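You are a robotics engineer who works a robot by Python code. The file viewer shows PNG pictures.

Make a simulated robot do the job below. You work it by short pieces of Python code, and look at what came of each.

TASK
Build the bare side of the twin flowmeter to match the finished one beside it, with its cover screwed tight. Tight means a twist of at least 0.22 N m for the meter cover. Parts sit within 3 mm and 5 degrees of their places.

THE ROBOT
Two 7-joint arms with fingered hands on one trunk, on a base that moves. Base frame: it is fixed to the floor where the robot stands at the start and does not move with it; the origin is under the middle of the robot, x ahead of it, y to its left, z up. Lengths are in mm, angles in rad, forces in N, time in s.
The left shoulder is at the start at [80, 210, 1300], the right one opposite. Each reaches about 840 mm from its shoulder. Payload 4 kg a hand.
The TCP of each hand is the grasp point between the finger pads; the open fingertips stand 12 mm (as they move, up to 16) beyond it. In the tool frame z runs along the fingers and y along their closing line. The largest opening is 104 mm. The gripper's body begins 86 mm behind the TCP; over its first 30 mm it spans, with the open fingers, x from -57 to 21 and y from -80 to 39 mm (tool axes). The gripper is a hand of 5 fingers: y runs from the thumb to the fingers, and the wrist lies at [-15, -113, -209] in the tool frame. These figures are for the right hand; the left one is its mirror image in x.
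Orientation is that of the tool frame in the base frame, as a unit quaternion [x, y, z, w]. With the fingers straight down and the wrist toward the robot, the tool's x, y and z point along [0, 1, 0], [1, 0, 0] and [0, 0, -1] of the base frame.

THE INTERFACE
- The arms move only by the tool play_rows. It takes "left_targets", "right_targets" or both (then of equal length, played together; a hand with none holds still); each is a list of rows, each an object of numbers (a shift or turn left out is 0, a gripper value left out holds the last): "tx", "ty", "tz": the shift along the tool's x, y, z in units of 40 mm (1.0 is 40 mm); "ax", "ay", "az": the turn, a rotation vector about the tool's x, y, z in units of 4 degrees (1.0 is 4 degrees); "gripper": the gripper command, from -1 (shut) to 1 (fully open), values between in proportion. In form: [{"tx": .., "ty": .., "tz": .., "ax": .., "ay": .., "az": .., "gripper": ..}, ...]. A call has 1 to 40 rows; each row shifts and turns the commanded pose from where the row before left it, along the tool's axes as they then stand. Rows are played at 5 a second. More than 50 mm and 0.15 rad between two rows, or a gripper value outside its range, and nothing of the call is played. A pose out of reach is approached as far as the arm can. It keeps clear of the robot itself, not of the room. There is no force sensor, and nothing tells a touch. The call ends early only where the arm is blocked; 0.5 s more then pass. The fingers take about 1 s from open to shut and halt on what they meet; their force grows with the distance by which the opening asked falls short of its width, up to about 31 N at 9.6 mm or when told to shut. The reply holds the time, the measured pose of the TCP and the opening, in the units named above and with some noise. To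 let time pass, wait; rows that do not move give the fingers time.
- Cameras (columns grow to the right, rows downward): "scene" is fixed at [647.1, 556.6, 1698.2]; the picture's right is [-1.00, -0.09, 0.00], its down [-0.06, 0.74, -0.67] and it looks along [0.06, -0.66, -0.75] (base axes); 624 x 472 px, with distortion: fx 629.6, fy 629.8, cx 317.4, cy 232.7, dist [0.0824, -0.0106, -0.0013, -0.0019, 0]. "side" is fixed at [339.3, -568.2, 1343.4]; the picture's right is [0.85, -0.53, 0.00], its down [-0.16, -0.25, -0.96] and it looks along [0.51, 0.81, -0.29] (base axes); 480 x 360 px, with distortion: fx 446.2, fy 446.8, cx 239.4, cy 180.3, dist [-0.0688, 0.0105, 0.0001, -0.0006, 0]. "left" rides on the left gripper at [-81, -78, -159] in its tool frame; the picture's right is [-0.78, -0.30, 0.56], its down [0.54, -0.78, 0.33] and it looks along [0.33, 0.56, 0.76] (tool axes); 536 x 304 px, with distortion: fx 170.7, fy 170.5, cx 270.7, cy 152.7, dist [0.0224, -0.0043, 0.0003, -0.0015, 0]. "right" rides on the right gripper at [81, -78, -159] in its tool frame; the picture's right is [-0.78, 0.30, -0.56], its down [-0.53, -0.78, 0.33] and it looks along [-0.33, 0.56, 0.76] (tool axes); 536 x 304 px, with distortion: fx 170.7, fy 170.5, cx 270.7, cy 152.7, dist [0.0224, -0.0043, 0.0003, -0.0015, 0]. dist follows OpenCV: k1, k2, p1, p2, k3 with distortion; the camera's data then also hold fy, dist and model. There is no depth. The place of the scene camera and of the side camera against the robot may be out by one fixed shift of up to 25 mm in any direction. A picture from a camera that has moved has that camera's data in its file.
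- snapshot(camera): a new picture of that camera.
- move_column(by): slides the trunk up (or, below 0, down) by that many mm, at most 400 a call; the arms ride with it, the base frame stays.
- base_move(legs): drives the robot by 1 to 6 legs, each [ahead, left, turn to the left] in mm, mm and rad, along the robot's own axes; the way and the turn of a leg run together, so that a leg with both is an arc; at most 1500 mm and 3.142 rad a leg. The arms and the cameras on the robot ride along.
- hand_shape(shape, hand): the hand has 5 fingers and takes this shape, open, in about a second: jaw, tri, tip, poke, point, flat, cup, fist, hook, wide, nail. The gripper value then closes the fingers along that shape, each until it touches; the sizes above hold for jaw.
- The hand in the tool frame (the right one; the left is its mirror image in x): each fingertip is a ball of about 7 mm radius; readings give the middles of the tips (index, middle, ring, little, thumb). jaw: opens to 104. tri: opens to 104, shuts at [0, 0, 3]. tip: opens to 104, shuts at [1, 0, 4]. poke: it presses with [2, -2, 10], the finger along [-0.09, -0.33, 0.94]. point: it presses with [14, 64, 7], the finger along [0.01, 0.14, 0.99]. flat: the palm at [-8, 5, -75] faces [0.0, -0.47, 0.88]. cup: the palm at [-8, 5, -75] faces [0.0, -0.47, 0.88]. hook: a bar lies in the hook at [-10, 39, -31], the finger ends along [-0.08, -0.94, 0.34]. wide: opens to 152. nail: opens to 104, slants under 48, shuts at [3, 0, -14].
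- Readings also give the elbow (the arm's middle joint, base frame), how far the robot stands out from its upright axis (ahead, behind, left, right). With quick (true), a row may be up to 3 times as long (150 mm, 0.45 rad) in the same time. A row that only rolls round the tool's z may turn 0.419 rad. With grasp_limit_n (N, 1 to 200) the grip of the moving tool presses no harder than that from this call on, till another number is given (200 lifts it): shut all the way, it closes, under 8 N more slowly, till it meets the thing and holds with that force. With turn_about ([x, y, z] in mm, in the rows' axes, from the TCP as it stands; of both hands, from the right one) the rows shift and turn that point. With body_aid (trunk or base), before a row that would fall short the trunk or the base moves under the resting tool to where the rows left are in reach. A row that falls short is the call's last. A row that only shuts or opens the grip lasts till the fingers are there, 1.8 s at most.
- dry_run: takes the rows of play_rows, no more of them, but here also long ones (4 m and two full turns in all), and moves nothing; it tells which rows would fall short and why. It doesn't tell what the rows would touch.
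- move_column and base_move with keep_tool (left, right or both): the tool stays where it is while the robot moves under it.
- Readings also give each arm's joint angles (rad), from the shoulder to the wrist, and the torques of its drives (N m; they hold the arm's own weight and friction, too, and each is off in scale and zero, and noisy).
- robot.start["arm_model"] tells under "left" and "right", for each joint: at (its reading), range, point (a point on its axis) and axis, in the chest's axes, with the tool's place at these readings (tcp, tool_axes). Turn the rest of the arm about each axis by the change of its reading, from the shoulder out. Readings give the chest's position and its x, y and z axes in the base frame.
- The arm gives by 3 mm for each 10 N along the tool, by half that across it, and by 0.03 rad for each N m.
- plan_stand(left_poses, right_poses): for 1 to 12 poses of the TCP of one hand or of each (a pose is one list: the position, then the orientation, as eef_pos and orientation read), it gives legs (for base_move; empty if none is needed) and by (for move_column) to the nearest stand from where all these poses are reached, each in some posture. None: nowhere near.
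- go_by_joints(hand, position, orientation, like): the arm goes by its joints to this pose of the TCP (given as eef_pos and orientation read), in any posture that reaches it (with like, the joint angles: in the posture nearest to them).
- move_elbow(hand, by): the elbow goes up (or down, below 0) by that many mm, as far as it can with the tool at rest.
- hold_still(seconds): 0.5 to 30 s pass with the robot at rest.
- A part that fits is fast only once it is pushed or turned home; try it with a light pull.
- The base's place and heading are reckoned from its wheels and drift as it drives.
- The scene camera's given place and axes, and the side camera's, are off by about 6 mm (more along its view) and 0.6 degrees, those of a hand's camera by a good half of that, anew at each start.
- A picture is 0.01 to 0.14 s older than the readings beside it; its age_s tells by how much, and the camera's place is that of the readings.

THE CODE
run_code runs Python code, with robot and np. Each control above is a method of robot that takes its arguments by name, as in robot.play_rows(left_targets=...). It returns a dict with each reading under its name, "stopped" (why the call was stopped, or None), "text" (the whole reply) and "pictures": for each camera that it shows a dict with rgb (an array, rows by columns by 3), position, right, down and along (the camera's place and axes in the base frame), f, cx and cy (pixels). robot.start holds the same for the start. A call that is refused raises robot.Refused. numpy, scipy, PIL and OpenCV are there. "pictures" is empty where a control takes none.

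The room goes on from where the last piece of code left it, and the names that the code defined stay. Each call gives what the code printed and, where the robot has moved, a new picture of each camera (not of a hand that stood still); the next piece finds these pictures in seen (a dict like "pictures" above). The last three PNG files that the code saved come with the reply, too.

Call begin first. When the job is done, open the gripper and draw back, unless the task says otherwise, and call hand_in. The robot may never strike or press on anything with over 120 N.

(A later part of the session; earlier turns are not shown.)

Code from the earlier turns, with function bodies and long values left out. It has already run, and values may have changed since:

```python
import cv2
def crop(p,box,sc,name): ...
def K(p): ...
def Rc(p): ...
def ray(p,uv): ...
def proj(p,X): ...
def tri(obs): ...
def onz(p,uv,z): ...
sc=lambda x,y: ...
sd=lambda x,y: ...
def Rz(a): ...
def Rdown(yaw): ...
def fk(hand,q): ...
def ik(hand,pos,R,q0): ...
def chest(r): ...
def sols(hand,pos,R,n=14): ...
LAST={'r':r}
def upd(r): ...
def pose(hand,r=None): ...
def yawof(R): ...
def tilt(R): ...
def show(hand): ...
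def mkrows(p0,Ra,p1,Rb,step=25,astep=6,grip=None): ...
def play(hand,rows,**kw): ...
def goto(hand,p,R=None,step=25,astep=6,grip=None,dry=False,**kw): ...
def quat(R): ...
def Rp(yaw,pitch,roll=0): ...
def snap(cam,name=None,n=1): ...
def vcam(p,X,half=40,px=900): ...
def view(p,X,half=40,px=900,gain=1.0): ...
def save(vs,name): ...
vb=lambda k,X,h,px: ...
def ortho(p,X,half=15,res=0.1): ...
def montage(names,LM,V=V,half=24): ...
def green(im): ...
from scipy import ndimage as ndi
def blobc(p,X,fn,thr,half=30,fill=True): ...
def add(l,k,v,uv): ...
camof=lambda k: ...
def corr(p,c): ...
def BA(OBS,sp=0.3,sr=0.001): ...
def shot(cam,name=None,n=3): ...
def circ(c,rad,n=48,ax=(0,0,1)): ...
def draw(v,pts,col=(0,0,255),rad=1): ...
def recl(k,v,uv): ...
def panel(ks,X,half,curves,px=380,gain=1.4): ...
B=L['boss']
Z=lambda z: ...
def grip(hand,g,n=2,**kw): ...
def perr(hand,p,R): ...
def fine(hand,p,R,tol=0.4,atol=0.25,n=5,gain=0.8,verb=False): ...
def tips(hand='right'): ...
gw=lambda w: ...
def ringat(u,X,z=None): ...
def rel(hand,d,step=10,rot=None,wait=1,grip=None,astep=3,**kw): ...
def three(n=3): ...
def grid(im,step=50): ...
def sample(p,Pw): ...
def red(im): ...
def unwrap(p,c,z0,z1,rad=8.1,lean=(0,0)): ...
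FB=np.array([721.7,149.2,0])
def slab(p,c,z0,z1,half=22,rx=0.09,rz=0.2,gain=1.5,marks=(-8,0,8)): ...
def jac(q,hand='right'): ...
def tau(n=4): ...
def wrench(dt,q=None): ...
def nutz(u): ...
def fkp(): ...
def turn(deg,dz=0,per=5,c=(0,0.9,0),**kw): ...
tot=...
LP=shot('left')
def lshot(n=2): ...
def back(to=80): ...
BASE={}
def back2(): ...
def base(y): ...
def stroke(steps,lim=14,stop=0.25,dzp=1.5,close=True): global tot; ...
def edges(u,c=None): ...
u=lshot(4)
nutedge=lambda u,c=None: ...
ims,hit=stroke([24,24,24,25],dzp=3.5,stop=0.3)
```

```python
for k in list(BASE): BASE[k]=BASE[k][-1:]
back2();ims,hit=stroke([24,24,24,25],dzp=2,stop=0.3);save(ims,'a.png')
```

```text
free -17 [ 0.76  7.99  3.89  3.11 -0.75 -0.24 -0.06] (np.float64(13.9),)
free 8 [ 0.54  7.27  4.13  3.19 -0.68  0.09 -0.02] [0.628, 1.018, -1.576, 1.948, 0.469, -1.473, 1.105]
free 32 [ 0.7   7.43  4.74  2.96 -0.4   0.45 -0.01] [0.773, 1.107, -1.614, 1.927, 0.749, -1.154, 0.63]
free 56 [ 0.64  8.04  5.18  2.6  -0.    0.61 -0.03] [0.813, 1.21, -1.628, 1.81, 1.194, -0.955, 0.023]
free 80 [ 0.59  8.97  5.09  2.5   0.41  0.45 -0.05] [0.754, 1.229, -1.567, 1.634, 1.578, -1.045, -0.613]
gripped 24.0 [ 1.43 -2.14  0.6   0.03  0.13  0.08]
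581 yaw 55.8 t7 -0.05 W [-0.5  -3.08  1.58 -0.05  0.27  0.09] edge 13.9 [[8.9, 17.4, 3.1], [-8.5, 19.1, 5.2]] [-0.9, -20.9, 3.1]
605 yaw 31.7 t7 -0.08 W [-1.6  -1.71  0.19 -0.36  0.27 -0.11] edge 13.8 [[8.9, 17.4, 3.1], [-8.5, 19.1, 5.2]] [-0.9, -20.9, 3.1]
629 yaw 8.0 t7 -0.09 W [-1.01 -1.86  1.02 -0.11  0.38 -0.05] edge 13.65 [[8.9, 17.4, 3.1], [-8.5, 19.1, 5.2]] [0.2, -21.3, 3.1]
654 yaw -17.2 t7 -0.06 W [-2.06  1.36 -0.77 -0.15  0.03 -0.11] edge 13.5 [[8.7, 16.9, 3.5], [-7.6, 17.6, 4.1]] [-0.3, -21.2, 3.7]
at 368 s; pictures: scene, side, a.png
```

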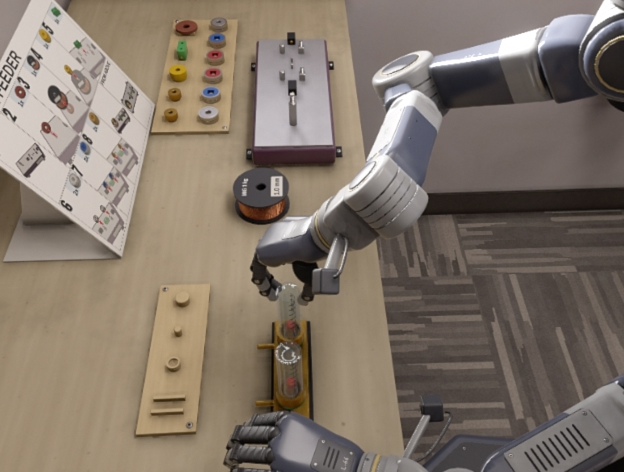

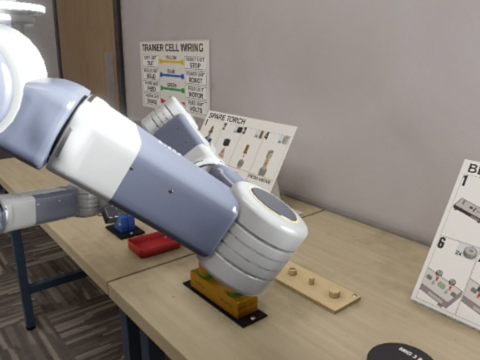

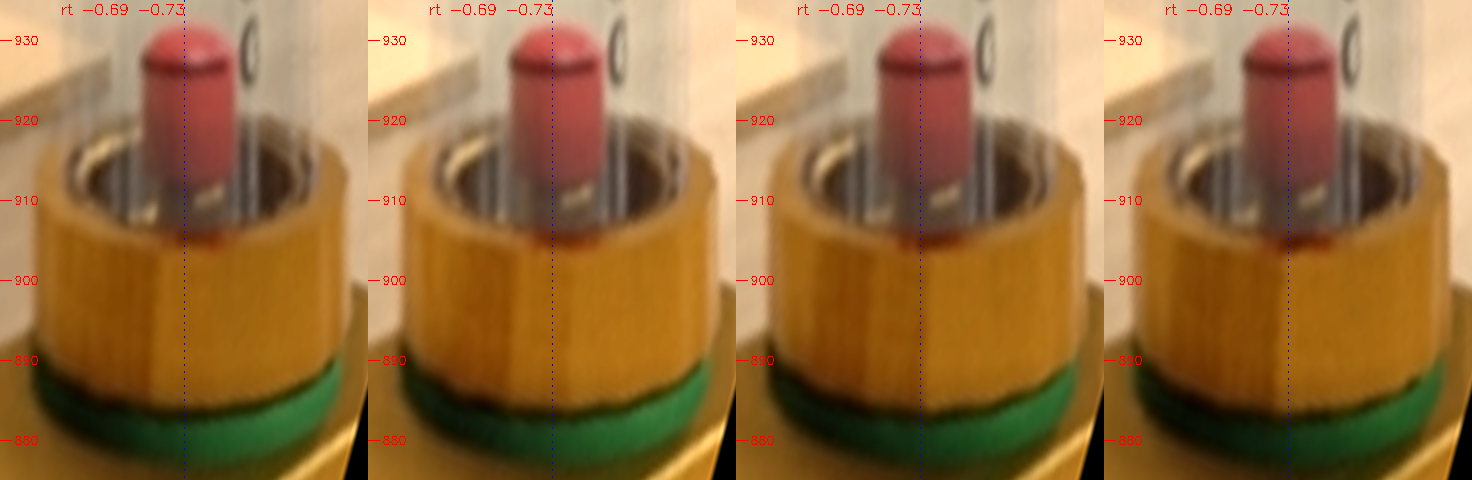

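```python
for k in list(BASE): BASE[k]=BASE[k][-1:]
back2();ims,hit=stroke([16]*6,dzp=1.5,stop=0.3);save(ims[-4:],'a.png')
```

```text
free -17 [ 0.56  8.01  3.92  2.89 -0.76 -0.24 -0.06] (np.float64(13.55),)
free 8 [ 0.55  7.38  4.19  3.19 -0.67  0.05 -0.04] [0.623, 1.054, -1.597, 1.951, 0.487, -1.466, 1.136]
free 32 [ 0.57  7.46  4.65  3.04 -0.43  0.41 -0.04] [0.764, 1.133, -1.63, 1.925, 0.754, -1.145, 0.665]
free 56 [ 0.48  7.95  5.13  2.61  0.02  0.6  -0.04] [0.806, 1.237, -1.651, 1.81, 1.197, -0.932, 0.042]
free 80 [ 0.44  8.77  5.24  2.23  0.39  0.45 -0.05] [0.756, 1.246, -1.592, 1.634, 1.597, -1.021, -0.616]
gripped 23.5 [ 1.28 -0.83  0.34 -0.06  0.15  0.1 ]
670 yaw 64.1 t7 -0.12 W [ 1.33 -2.44 -1.83  0.04  0.2   0.12] edge 13.6 [[9.4, 17.4, 4.2], [-9.0, 18.7, 3.8]] [0.4, -19.5, 2.7]
686 yaw 48.4 t7 -0.09 W [ 1.91 -1.68  1.2  -0.11  0.24  0.06] edge 13.5 [[9.4, 17.4, 4.2], [-9.0, 18.7, 3.8]] [0.4, -19.5, 2.7]
702 yaw 32.3 t7 -0.05 W [ 4.29 -0.67  1.89 -0.12  0.47  0.09] edge 13.4 [[9.4, 17.4, 4.2], [-9.7, 18.3, 4.0]] [0.4, -19.5, 2.7]
718 yaw 16.1 t7 -0.08 W [ 2.01 -1.99  2.91 -0.15  0.48  0.  ] edge 13.45 [[9.4, 17.4, 4.2], [-9.0, 17.8, 3.2]] [0.4, -19.5, 2.7]
734 yaw 0.0 t7 -0.11 W [ 1.12 -1.86  1.87 -0.08  0.3  -0.01] edge 13.4 [[9.4, 17.4, 4.2], [-9.0, 18.8, 2.9]] [0.1, -20.1, 3.3]
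750 yaw -15.7 t7 -0.13 W [-0.39 -1.74 -0.73 -0.03  0.14 -0.04] edge 13.35 [[9.4, 17.4, 4.2], [-9.0, 17.7, 2.4]] [-0.3, -19.8, 2.4]
at 402 s; pictures: scene, side, a.png
```

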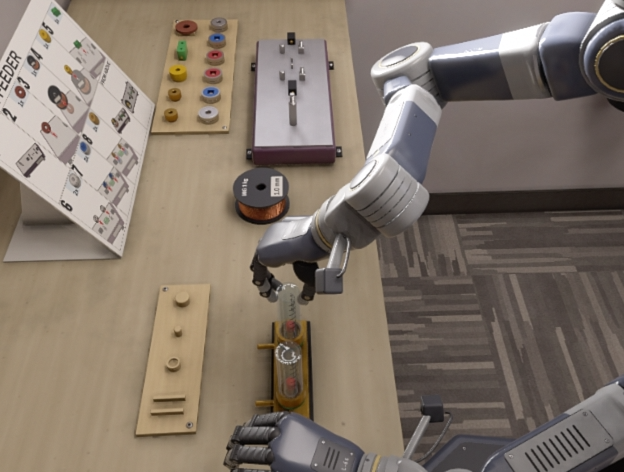

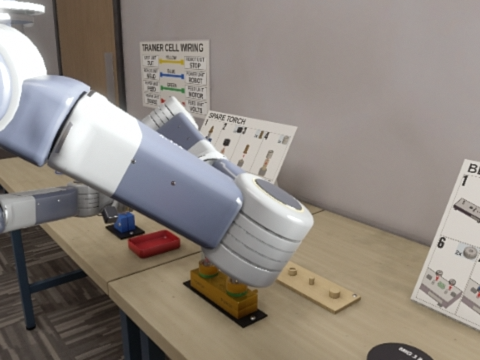

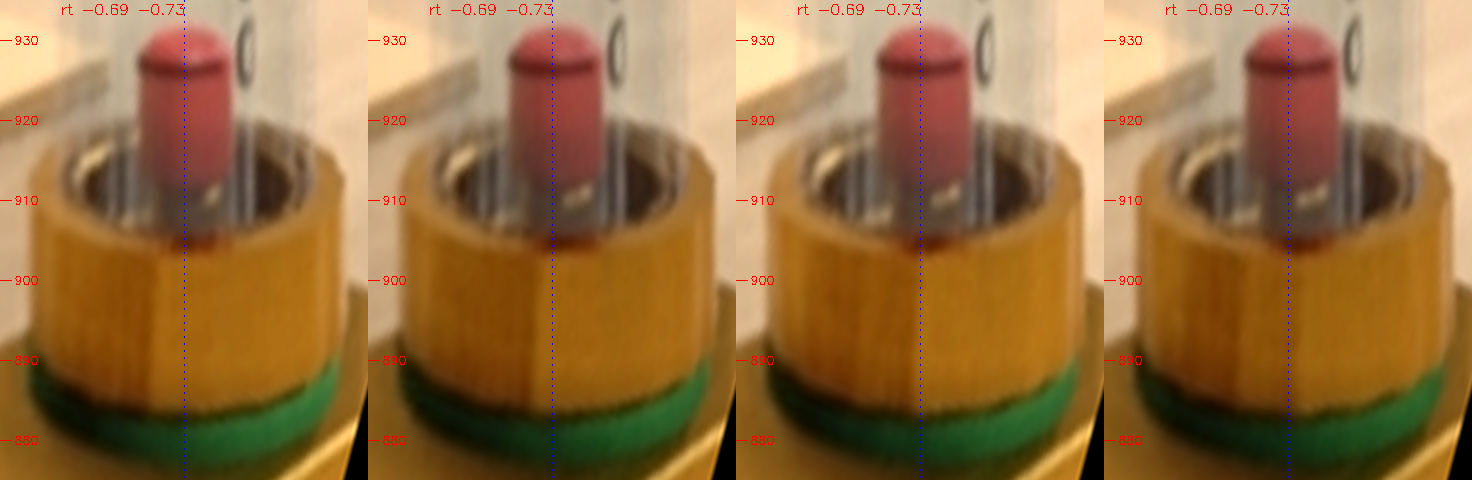

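```python
for k in list(BASE): BASE[k]=BASE[k][-1:]
back2();rel('right',[-0.4,0.5,-0.3]);ims,hit=stroke([16]*6,dzp=1.5,stop=0.3);save(ims[-4:],'a.png')
```

```text
free -16 [ 0.52  8.14  4.12  2.97 -0.74 -0.26 -0.03] (np.float64(13.25),)
free 8 [ 0.44  7.65  4.48  2.83 -0.7   0.04 -0.04] [0.62, 1.103, -1.63, 1.95, 0.515, -1.442, 1.178]
free 32 [ 0.78  7.48  4.68  2.69 -0.43  0.39 -0.04] [0.764, 1.187, -1.669, 1.927, 0.777, -1.103, 0.7]
free 56 [ 0.63  8.04  5.25  2.38 -0.04  0.59 -0.03] [0.801, 1.278, -1.686, 1.806, 1.213, -0.892, 0.065]
free 80 [ 0.57  8.86  5.33  2.1   0.4   0.43 -0.01] [0.75, 1.281, -1.618, 1.632, 1.63, -0.993, -0.623]
gripped 23.3 [-0.75 -1.7   1.41 -0.09  0.06  0.02]
766 yaw 64.0 t7 0.11 W [-1.86  1.37  0.61 -0.05  0.13  0.  ] edge 13.0 [[8.2, 18.8, 4.3], [-9.0, 18.2, 4.0]] [0.3, -20.3, 2.8]
782 yaw 47.9 t7 0.10 W [-0.36  2.    1.   -0.11  0.32  0.05] edge 12.95 [[8.2, 18.8, 4.3], [-9.0, 18.2, 4.0]] [0.5, -20.5, 2.3]
798 yaw 31.7 t7 0.14 W [ 0.56  4.38  1.35 -0.27  0.49  0.01] edge 12.8 [[8.2, 18.8, 4.3], [-9.0, 18.2, 4.0]] [0.5, -20.5, 2.3]
814 yaw 16.1 t7 0.09 W [ 0.58  3.05  0.82 -0.06  0.2  -0.02] edge 12.8 [[8.2, 18.8, 4.3], [-9.0, 18.2, 4.0]] [0.5, -20.5, 2.3]
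830 yaw 0.2 t7 0.15 W [ 1.51  5.12  1.62 -0.1   0.32 -0.04] edge 12.65 [[7.4, 18.8, 5.3], [-9.0, 18.2, 4.0]] [0.3, -20.0, 3.8]
846 yaw -15.8 t7 0.08 W [ 0.98  2.84  0.73 -0.01  0.15 -0.03] edge 12.6 [[9.0, 20.0, 5.6], [-9.0, 18.2, 4.0]] [1.4, -20.7, 2.4]
at 436 s; pictures: scene, side, a.png
```

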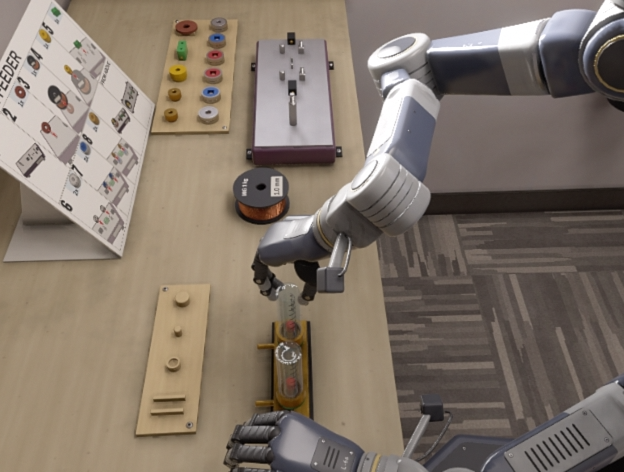

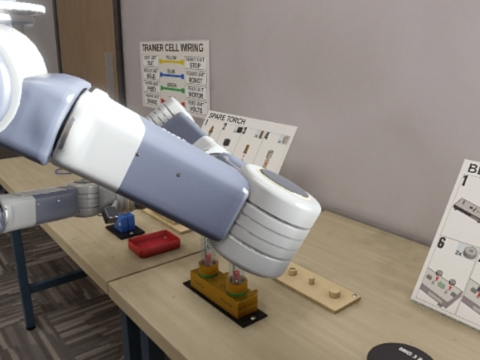

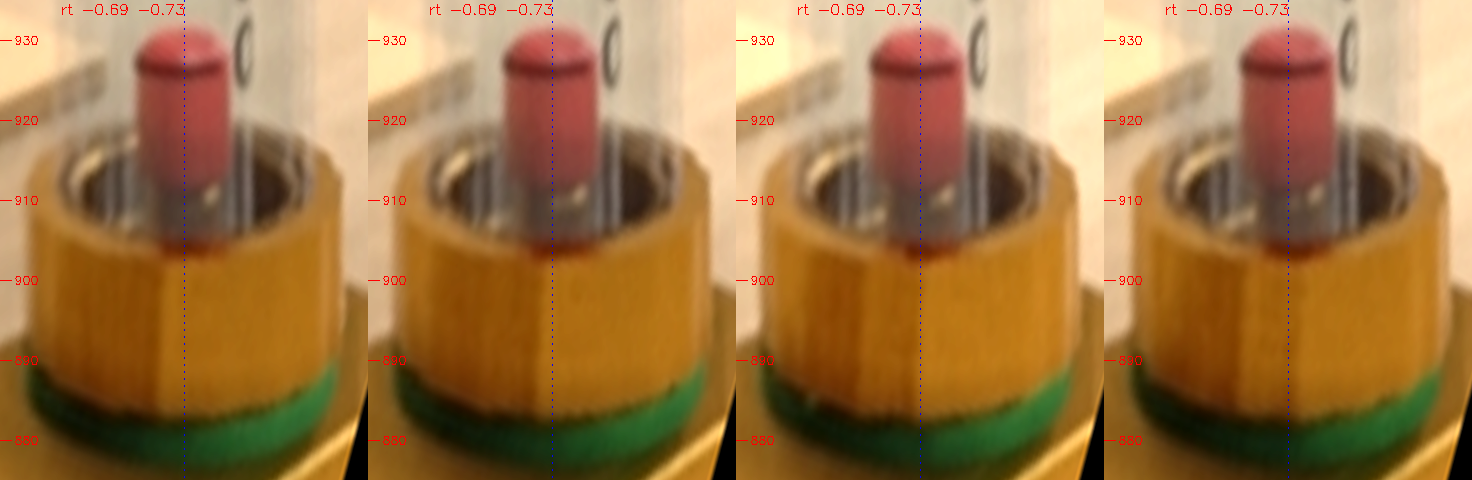

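```python
for k in list(BASE): BASE[k]=BASE[k][-1:]
BASE.pop(-17,None)
back2();rel('right',[0.1,-0.25,-0.4]);ims,hit=stroke([12]*8,dzp=1.5,stop=0.3);save(ims[-4:],'a.png')
```

```text
free -16 [ 0.57  8.23  4.19  2.62 -0.77 -0.3  -0.03] (np.float64(12.85),)
free 8 [ 0.61  7.6   4.51  2.66 -0.71 -0.01 -0.02] [0.616, 1.145, -1.66, 1.95, 0.538, -1.419, 1.216]
free 32 [ 0.62  7.71  4.83  2.61 -0.44  0.37 -0.04] [0.757, 1.232, -1.698, 1.927, 0.785, -1.068, 0.742]
free 56 [ 0.55  8.21  5.23  2.02 -0.06  0.57 -0.04] [0.792, 1.326, -1.721, 1.806, 1.241, -0.845, 0.087]
free 80 [ 0.55  9.03  5.36  1.94  0.37  0.42 -0.02] [0.75, 1.309, -1.649, 1.628, 1.663, -0.958, -0.627]
gripped 25.0 [-0.67 -0.5   0.9  -0.01 -0.14 -0.07]
858 yaw 68.3 t7 0.01 W [1.16 0.42 0.83 0.12 0.27 0.16] edge 12.65 [[9.0, 18.5, 3.2], [-8.0, 18.9, 3.5]] [-0.3, -20.9, 2.7]
870 yaw 56.0 t7 -0.02 W [ 1.57  0.51 -0.87 -0.02  0.41  0.2 ] edge 12.7 [[9.0, 18.5, 3.2], [-9.0, 18.5, 3.8]] [0.4, -19.7, 3.2]
882 yaw 44.2 t7 -0.03 W [ 2.24  0.52 -1.66 -0.02  0.38  0.14] edge 12.65 [[9.0, 18.5, 3.2], [-9.0, 18.5, 3.8]] [0.5, -19.1, 2.6]
894 yaw 32.1 t7 0.01 W [ 1.31  1.98  1.88 -0.37  0.35 -0.06] edge 12.45 [[9.0, 18.5, 3.2], [-9.0, 18.5, 3.8]] [0.6, -20.0, 2.6]
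906 yaw 20.4 t7 0.01 W [ 1.17  0.19  2.09 -0.03  0.27  0.03] edge 12.5 [[9.0, 18.5, 3.2], [-9.0, 18.5, 3.8]] [0.6, -20.0, 2.6]
918 yaw 8.4 t7 -0.08 W [ 1.18 -1.47  2.25 -0.1   0.31 -0.01] edge 12.5 [[9.0, 18.5, 3.2], [-9.0, 18.5, 3.8]] [0.0, -19.1, 3.3]
930 yaw -3.7 t7 0.07 W [ 1.35  1.81  4.9  -0.19  0.2  -0.13] edge 12.35 [[9.0, 18.5, 3.2], [-9.0, 18.5, 3.8]] [0.0, -19.1, 3.3]
942 yaw -16.0 t7 0.10 W [ 1.62  2.33  4.42 -0.18  0.24 -0.16] edge 12.0 [[9.0, 18.5, 3.2], [-9.0, 18.5, 3.8]] [0.0, -19.1, 3.3]
at 476 s; pictures: scene, side, a.png
```

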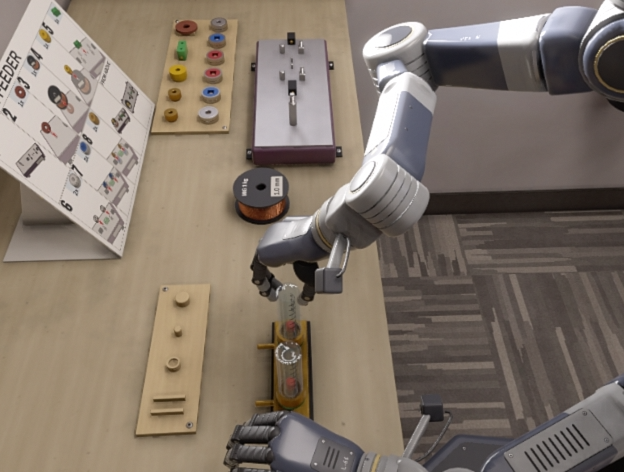

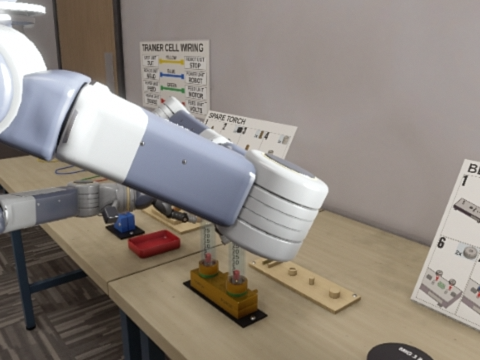

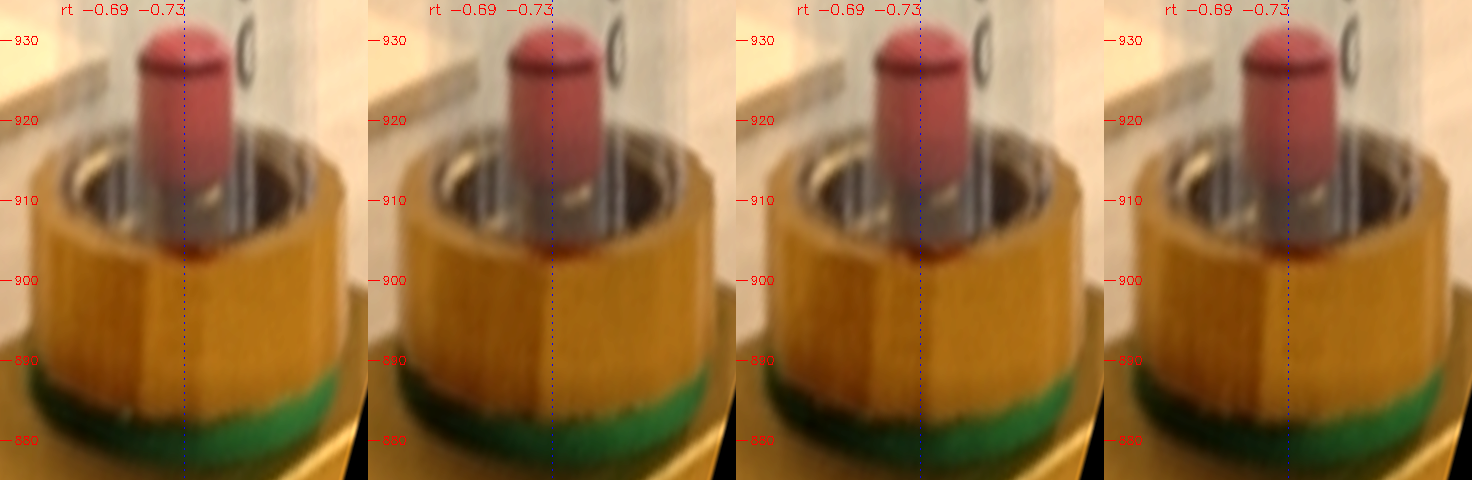

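```python
for k in list(BASE): BASE[k]=BASE[k][-1:]
back2();rel('right',[0,0,-0.5]);ims,hit=stroke([8]*8,dzp=1.5,stop=0.3);save(ims[-4:],'a.png')
```

```text
free -16 [ 0.53  8.37  4.38  2.42 -0.76 -0.36 -0.04] (np.float64(12.25),)
free 8 [ 0.42  7.91  4.65  2.63 -0.7  -0.03 -0.02] [0.616, 1.197, -1.686, 1.951, 0.572, -1.389, 1.248]
free 32 [ 0.51  7.86  4.8   2.11 -0.44  0.33 -0.06] [0.757, 1.278, -1.738, 1.925, 0.801, -1.023, 0.778]
free 56 [ 0.69  8.5   5.21  1.86 -0.04  0.58 -0.03] [0.782, 1.398, -1.77, 1.806, 1.285, -0.778, 0.113]
free 80 [ 0.75  9.08  5.27  1.59  0.38  0.43 -0.03] [0.747, 1.354, -1.691, 1.627, 1.716, -0.915, -0.637]
gripped 23.3 [ 0.05 -0.44  0.14 -0.06  0.14  0.09]
950 yaw 72.3 t7 -0.05 W [ 1.24  0.25  1.02 -0.03  0.16  0.11] edge 11.65 [[8.8, 20.3, 4.0], [-9.4, 17.7, 4.1]] [-1.1, -21.1, 3.5]
958 yaw 64.2 t7 -0.04 W [ 0.82 -0.95  1.62 -0.07  0.22  0.1 ] edge 11.9 [[7.7, 19.6, 3.7], [-9.4, 17.7, 4.1]] [0.0, -21.4, 2.8]
966 yaw 56.3 t7 -0.04 W [ 1.14 -0.62  0.71  0.18  0.13  0.12] edge 11.7 [[9.2, 19.3, 4.0], [-9.2, 18.1, 5.6]] [-1.3, -19.9, 3.5]
974 yaw 47.9 t7 0.07 W [-1.89  0.16  3.32 -0.04  0.1  -0.01] edge 11.7 [[8.4, 18.4, 2.9], [-9.6, 18.5, 3.9]] [-1.3, -19.9, 3.5]
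982 yaw 40.2 t7 0.10 W [-1.04  1.8   1.38  0.03  0.13  0.01] edge 11.85 [[8.4, 18.4, 2.9], [-9.7, 16.7, 5.2]] [-1.3, -19.9, 3.5]
990 yaw 32.3 t7 0.07 W [-1.17  1.01  2.47 -0.2   0.35 -0.05] edge 11.9 [[8.4, 18.4, 2.9], [-10.2, 17.7, 4.7]] [-1.3, -19.9, 3.5]
998 yaw 24.1 t7 0.10 W [-1.49  1.86  3.79 -0.06  0.22 -0.02] edge 11.85 [[8.4, 18.4, 2.9], [-10.2, 17.7, 4.7]] [-1.3, -19.9, 3.5]
1006 yaw 16.1 t7 0.07 W [-0.5   2.54  2.64 -0.19  0.32 -0.05] edge 11.75 [[8.4, 18.4, 2.9], [-10.2, 17.7, 4.7]] [-1.3, -19.9, 3.5]
at 514 s; pictures: scene, right, side, a.png
```

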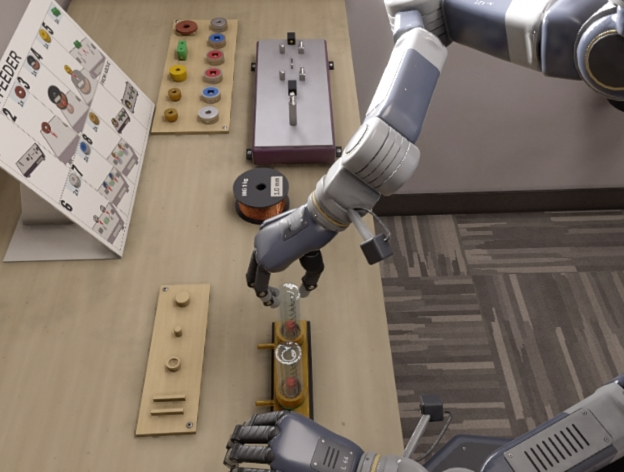

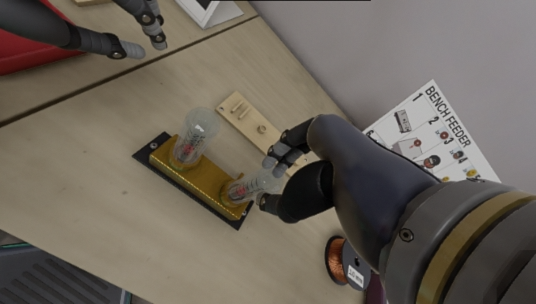

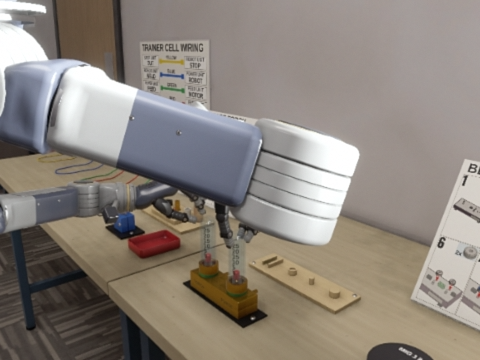

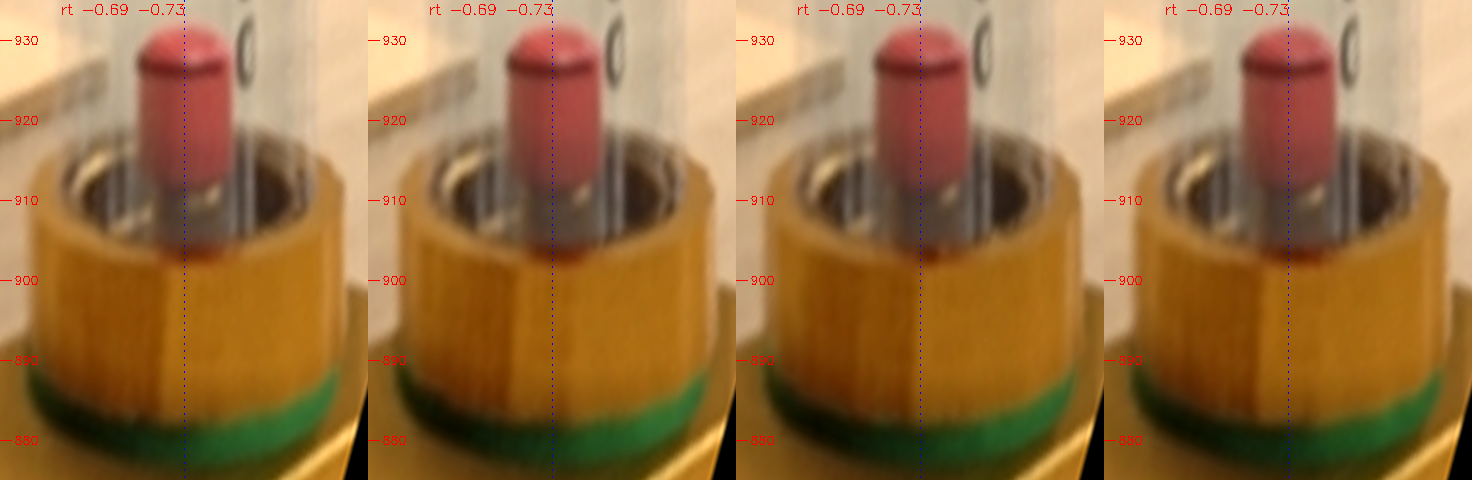

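```python
u=lshot(5);print(LP['position'])
def cyl(p,c,z0,z1,rad,span=60):
    ca=np.arctan2(p['position'][1]-c[1],p['position'][0]-c[0])
    A,ZZ=np.meshgrid(ca+np.radians(np.arange(-span,span,0.35)),np.arange(z1,z0,-0.06))
    im=np.clip(sample(p,np.stack([c[0]+rad*np.cos(A),c[1]+rad*np.sin(A),ZZ],-1))*1.6,0,255).astype(np.uint8)
    for z in range(int(z0),int(z1),5):
        i=min(int((z1-z)/.06),im.shape[0]-1);im[i,::4]=(0,0,255);cv2.putText(im,str(z),(2,i-2),0,.4,(0,0,255))
    return im
sdv=shot('side',n=5)
save([cyl(u,B,880,925,19.4),cyl(u,FB,880,925,19.4),cyl(sdv,B,880,925,19.4),cyl(sdv,FB,880,925,19.4)],'a.png')
save([slab(u,B,870,1025,half=25,rx=.12,rz=.16,gain=1.3),slab(u,FB,870,1025,half=25,rx=.12,rz=.16,gain=1.3)],'b.png')
```

```text
[ 559.4   223.47 1020.52]
at 514 s; pictures: a.png, b.png
```

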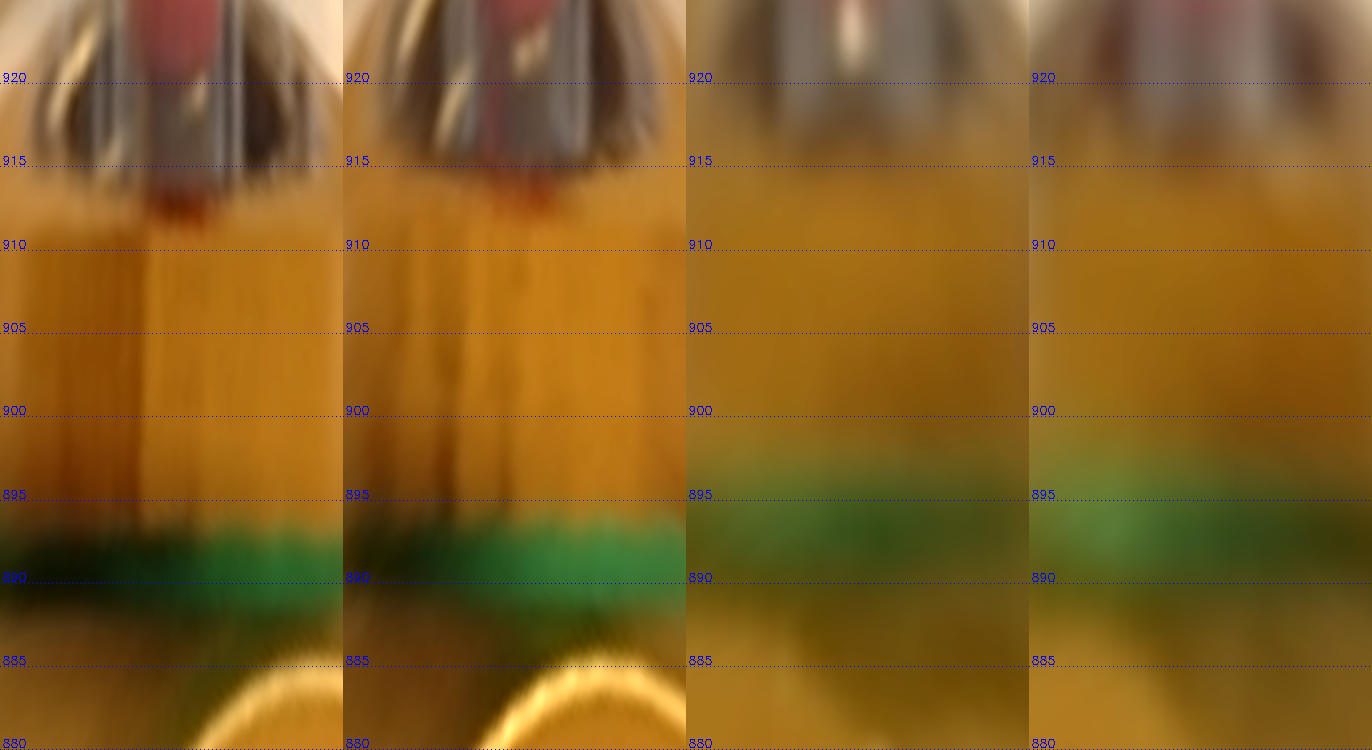

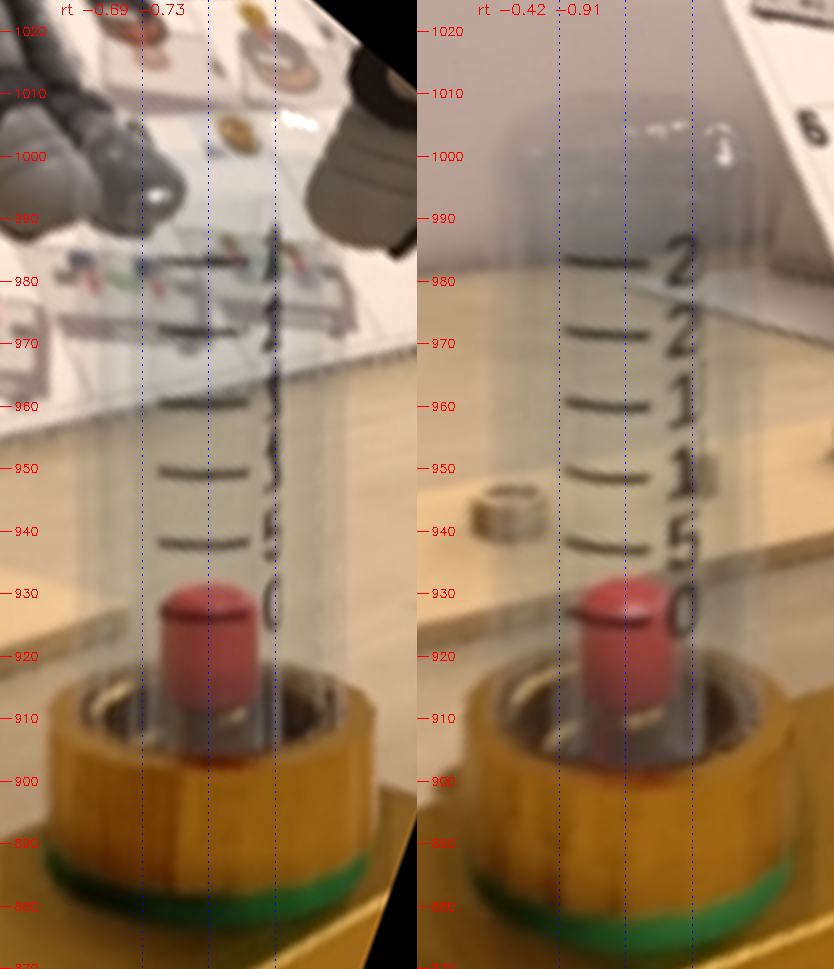

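```python
ims,hit=stroke([8]*4,dzp=1.5,stop=0.3,close=False);save(ims[-4:],'a.png')
```

```text
1014 yaw 8.1 t7 0.07 W [-0.8   2.53  2.71 -0.11  0.4  -0.01] edge 11.75 [[8.4, 18.4, 2.9], [-10.2, 17.7, 4.7]] [-1.3, -19.9, 3.5]
1022 yaw 0.2 t7 0.09 W [-1.28  2.93  2.57 -0.08  0.19 -0.06] edge 11.65 [[7.4, 20.2, 4.9], [-10.6, 18.6, 3.8]] [-1.3, -19.9, 3.5]
1030 yaw -7.7 t7 0.15 W [-0.61  4.19  1.22  0.12  0.06  0.04] edge 11.55 [[7.9, 18.9, 3.9], [-9.0, 17.2, 3.7]] [-0.7, -20.4, 3.4]
1038 yaw -15.8 t7 0.14 W [ 0.74  3.67  3.67 -0.05  0.36 -0.13] edge 11.5 [[7.9, 19.9, 4.0], [-9.0, 17.2, 3.7]] [-0.7, -20.4, 3.4]
at 523 s; pictures: scene, right, side, a.png
```

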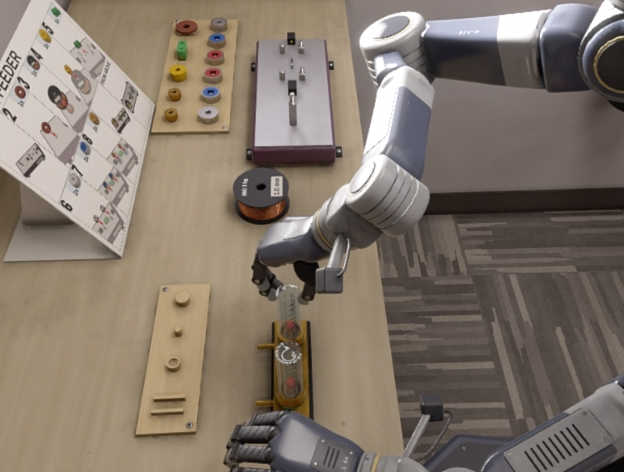

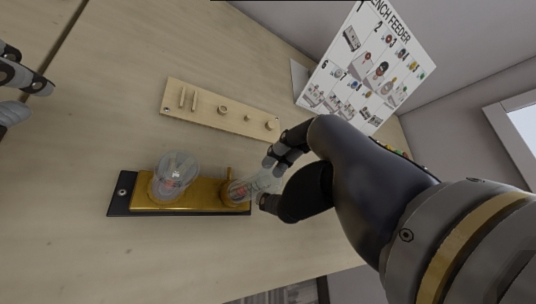

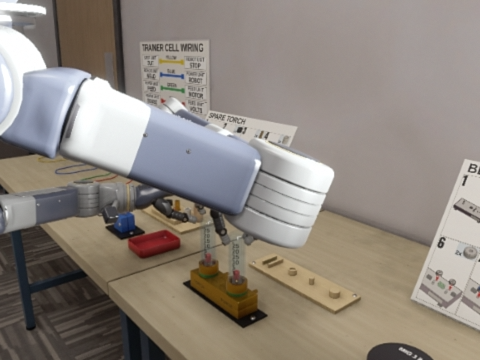

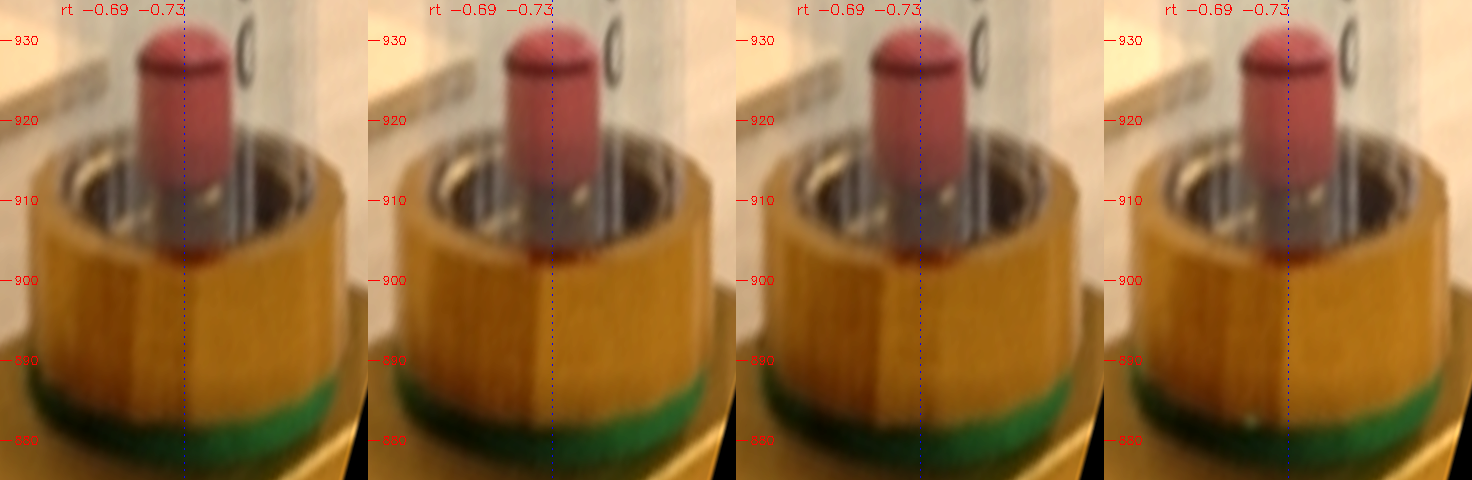

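```python
for k in list(BASE): BASE[k]=BASE[k][-1:]
back2();rel('right',[0,-0.2,-0.6]);ims,hit=stroke([8]*8,dzp=1.5,stop=0.3)
save([np.vstack([np.hstack((ims+ims[-1:]*8)[:4]),np.hstack((ims+ims[-1:]*8)[4:8])])],'a.png')
```

```text
free -16 [ 0.68  8.58  4.37  2.39 -0.76 -0.37 -0.04] (np.float64(11.7),)
free 8 [ 0.53  8.14  4.69  2.4  -0.73 -0.07 -0.02] [0.607, 1.248, -1.733, 1.951, 0.581, -1.354, 1.311]
free 32 [ 0.57  8.09  4.86  2.   -0.47  0.28 -0.03] [0.74, 1.34, -1.778, 1.929, 0.808, -0.986, 0.834]
free 56 [ 0.51  8.58  5.3   1.34 -0.06  0.6  -0.05] [0.773, 1.445, -1.817, 1.813, 1.299, -0.726, 0.134]
free 80 [ 0.63  9.21  5.38  1.64  0.37  0.42 -0.02] [0.742, 1.398, -1.738, 1.639, 1.751, -0.86, -0.632]
gripped 23.9 [ 0.39 -0.81  0.62 -0.04  0.06  0.1 ]
1046 yaw 72.1 t7 -0.06 W [ 1.94 -2.01  1.4  -0.03  0.03 -0.06] edge 11.55 [[9.5, 16.9, 3.6], [-9.2, 19.3, 4.5]] [-1.1, -20.6, 3.0]
1054 yaw 64.0 t7 -0.03 W [ 0.85 -3.11  1.31  0.25  0.04 -0.01] edge 9.4 [[9.0, 18.7, 4.3], [-8.7, 19.8, 4.3]] [-0.2, -19.7, 2.1]
1062 yaw 56.0 t7 -0.01 W [ 1.84 -2.26  1.74 -0.09  0.23 -0.04] edge 9.4 [[8.4, 17.1, 3.0], [-8.7, 19.8, 4.3]] [-0.7, -20.0, 3.2]
1070 yaw 48.4 t7 -0.01 W [ 3.   -2.41  1.25 -0.    0.28 -0.04] edge 11.5 [[8.7, 17.2, 3.6], [-8.7, 19.8, 4.3]] [-0.7, -20.0, 3.2]
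1078 yaw 40.0 t7 0.01 W [ 1.4  -3.3   2.04 -0.19  0.38 -0.14] edge 11.6 [[8.7, 17.2, 3.6], [-8.0, 20.1, 4.5]] [-0.7, -20.0, 3.2]
1086 yaw 32.5 t7 0.11 W [ 1.62 -2.32  2.6  -0.22  0.53 -0.22] edge 11.7 [[8.7, 17.2, 3.6], [-8.0, 20.1, 4.5]] [-0.3, -20.3, 2.9]
1094 yaw 24.5 t7 0.15 W [-0.09 -2.93 -0.38  0.03  0.17 -0.3 ] edge 11.6 [[8.7, 17.2, 3.6], [-8.0, 20.1, 4.5]] [-0.3, -20.3, 2.9]
1102 yaw 16.7 t7 0.15 W [ 0.1  -3.67 -0.51 -0.21  0.18 -0.51] edge 11.7 [[9.2, 16.9, 2.8], [-8.0, 20.4, 4.1]] [-0.8, -19.7, 2.7]
torque stop
at 561 s; pictures: scene, right, side, a.png
```

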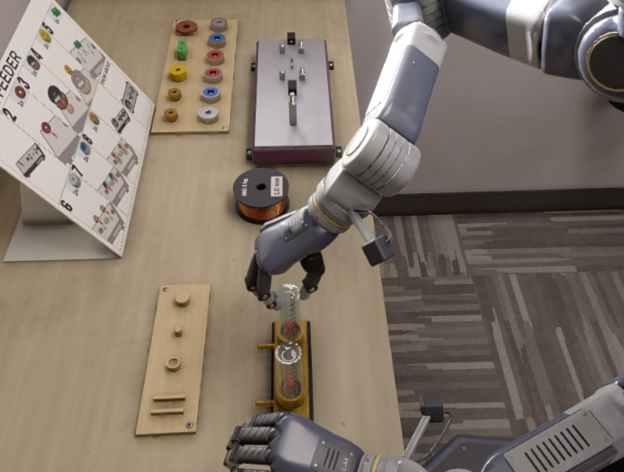

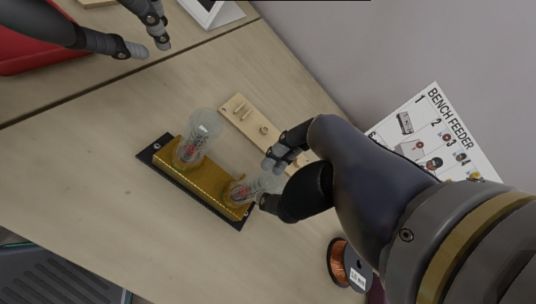

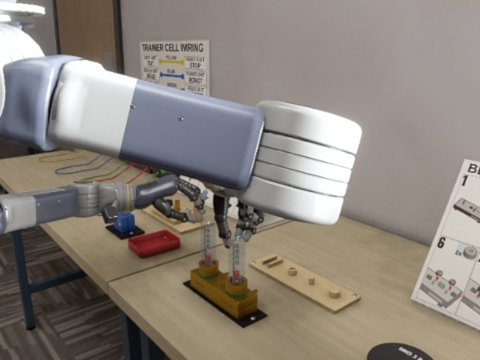

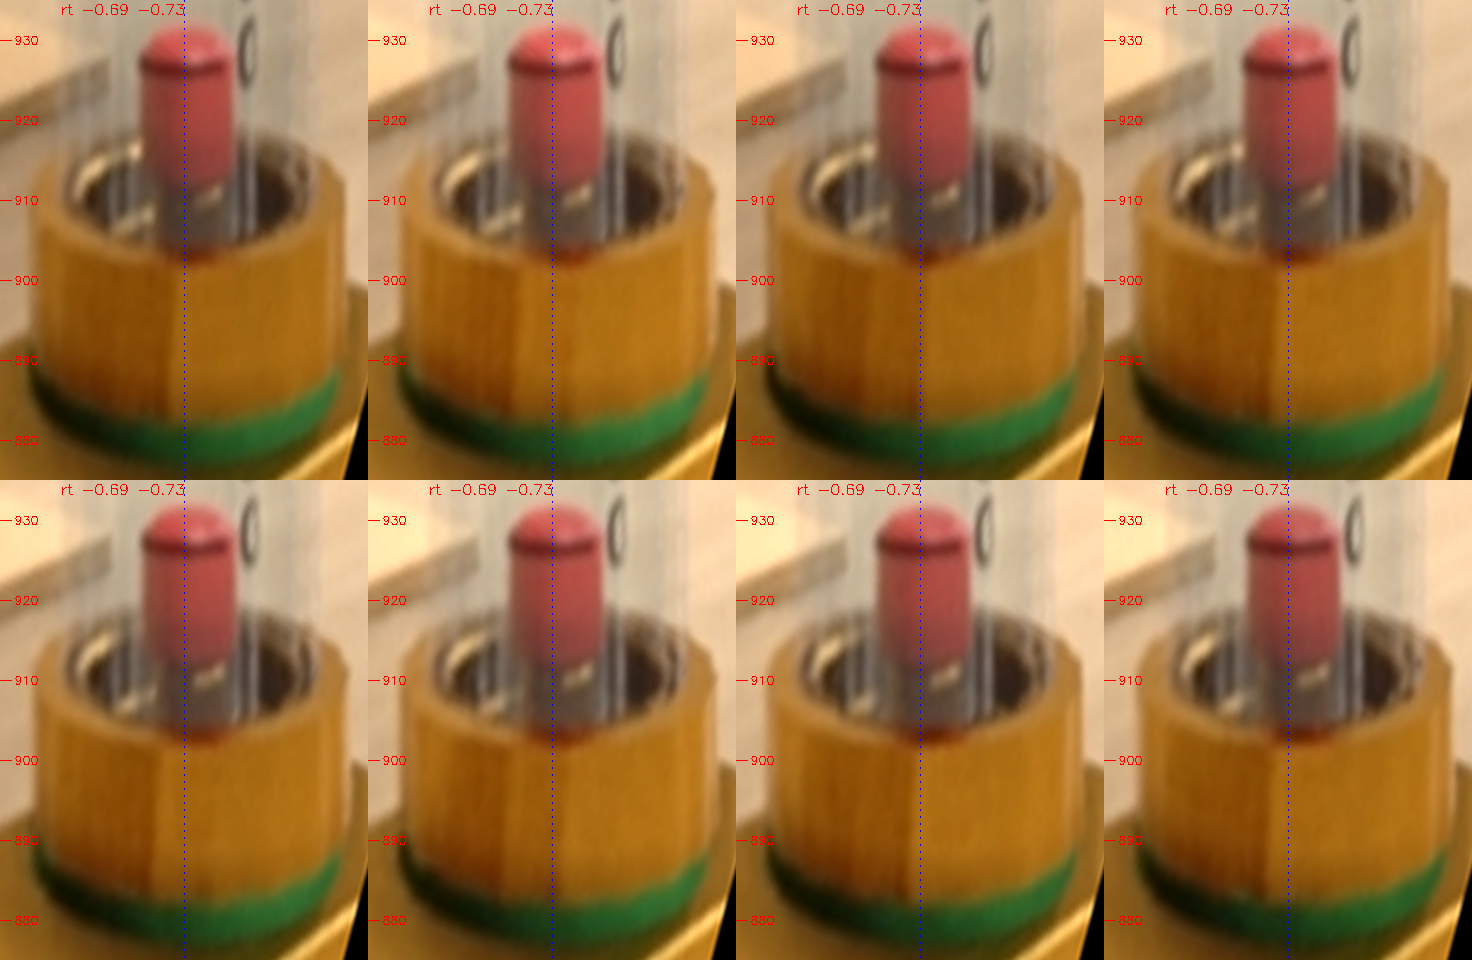

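```python
th,sh=tau(12);qh=LAST['r']['right_joint angles'];print('held',th,sh)
u1=lshot(3)
turn(4,0);th2,_=tau(12);u2=lshot(3);print('held, 4 deg more',th2,'yaw %.1f'%yawof(pose('right')[1]),LAST['r']['right_fingertips'])
grip('right',gw(46),2,grasp_limit_n=200);tf,sf=tau(12);print('free',tf);u3=lshot(3)
print('W1',wrench(th-base(16.5),qh),'W2',wrench(th2-tf))
J=jac(LAST['r']['right_joint angles']);print(J)
w=1/np.array([.15,.15,.15,.15,.04,.04,.015])
for d in (th-base(16.5),th2-tf):
    A=J[:,[0,1,2,5]];print('without tilt moments',np.linalg.lstsq(A*w[:,None],d*w,rcond=None)[0])
save([slab(u,B,875,935,half=23,rx=.1,rz=.1,gain=1.5,marks=(0,)) for u in (u1,u2,u3)],'a.png')
```

```text
held [ 2.36  8.49  3.96  0.81 -0.6  -1.22  0.14] [0.08 0.08 0.14 0.14 0.02 0.03 0.02]
held, 4 deg more [ 2.33  8.49  3.83  1.04 -0.49 -1.35  0.14] yaw 12.9 [[9.2, 16.9, 2.8], [-8.4, 21.5, 3.5], [-24.6, -4.2, -66.1], [-36.7, -5.3, -70.0], [-0.8, -19.7, 2.7]]
free [ 0.59  8.21  4.72  2.07 -0.69 -0.03 -0.05]
W1 [ 0.57 -3.38 -0.87 -0.21  0.18 -0.49] W2 [-1.11 -3.62 -0.49 -0.17  0.04 -0.54]
[[ 0.15 -0.37 -0.    0.    0.   -1.  ]
 [ 0.24 -0.18  0.22 -0.59 -0.81 -0.  ]
 [ 0.21  0.14  0.33  0.78 -0.57 -0.25]
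 [-0.32  0.22  0.1   0.32  0.02  0.95]
 [-0.2   0.03 -0.1   0.2   0.98 -0.09]
 [ 0.    0.23  0.04  0.8  -0.11  0.58]
 [ 0.    0.04  0.01  0.59  0.13 -0.79]]
without tilt moments [ 0.02 -4.26 -1.2  -0.42]
without tilt moments [-1.29 -4.35 -0.56 -0.46]
at 582 s; pictures: scene, right, side, a.png
```

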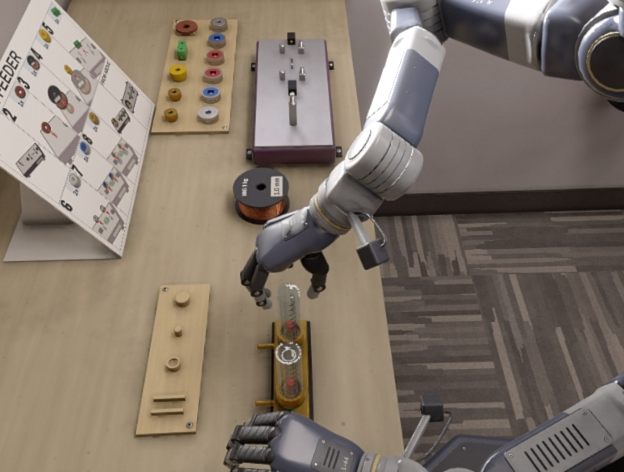

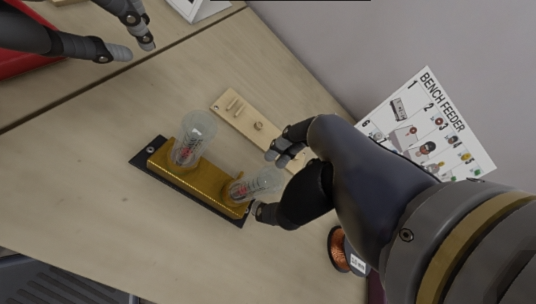

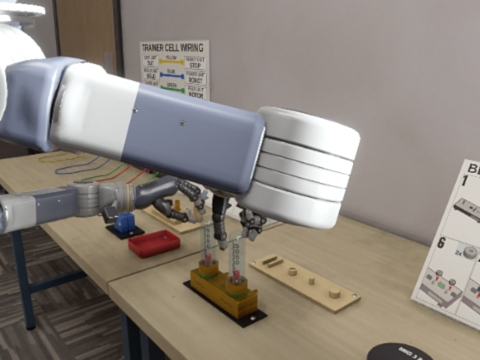

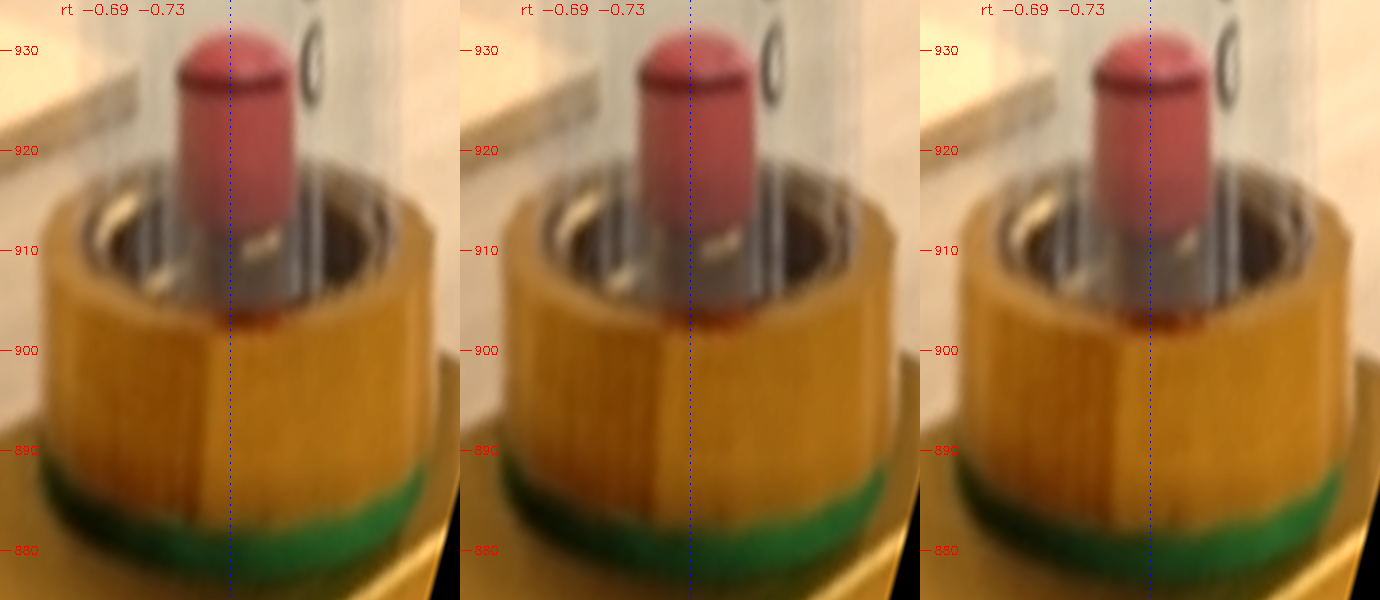

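```python
rel('right',[0,0,80],step=10,wait=0)
goto('right',[700,-110,1120],Rdown(10),step=20,grip=1.0);show('right')
u=shot('left',n=5);sc_=shot('scene',n=5);sd_=shot('side',n=5)
save([slab(u,B,870,1025,half=25,rx=.14,rz=.16,gain=1.3),slab(u,FB,870,1025,half=25,rx=.14,rz=.16,gain=1.3),slab(sd_,B,870,1025,half=25,rx=.14,rz=.16,gain=1.1),slab(sd_,FB,870,1025,half=25,rx=.14,rz=.16,gain=1.1)],'a.png')
save([view(u,(B+FB+Z(905))/2+Z(40),95,750,1.3),view(sc_,(B+FB+Z(905))/2+Z(40),95,750,1.1)],'b.png')
print(goto('left',[690,340,1110],Rp(-5,30),dry=True))
```

```text
right pos [ 699.6 -109.8 1119.1] yaw 10.1 z [    1.     7. -1000.] w 101.7 q [1.319, 1.525, -1.395, 2.182, 1.22, -1.236, 0.726] elb [409.1, -381.5, 1281.0] t 586.7
every row is in reach
left fingertips at the last pose, as now bent (base frame): [[700.0, 333.0, 1114.0], [702.0, 350.0, 1114.0], [702.0, 366.0, 1118.0], [699.0, 382.0, 1129.0], [679.0, 341.0, 1102.0]]
at 587 s; pictures: scene, right, side, a.png, b.png
```

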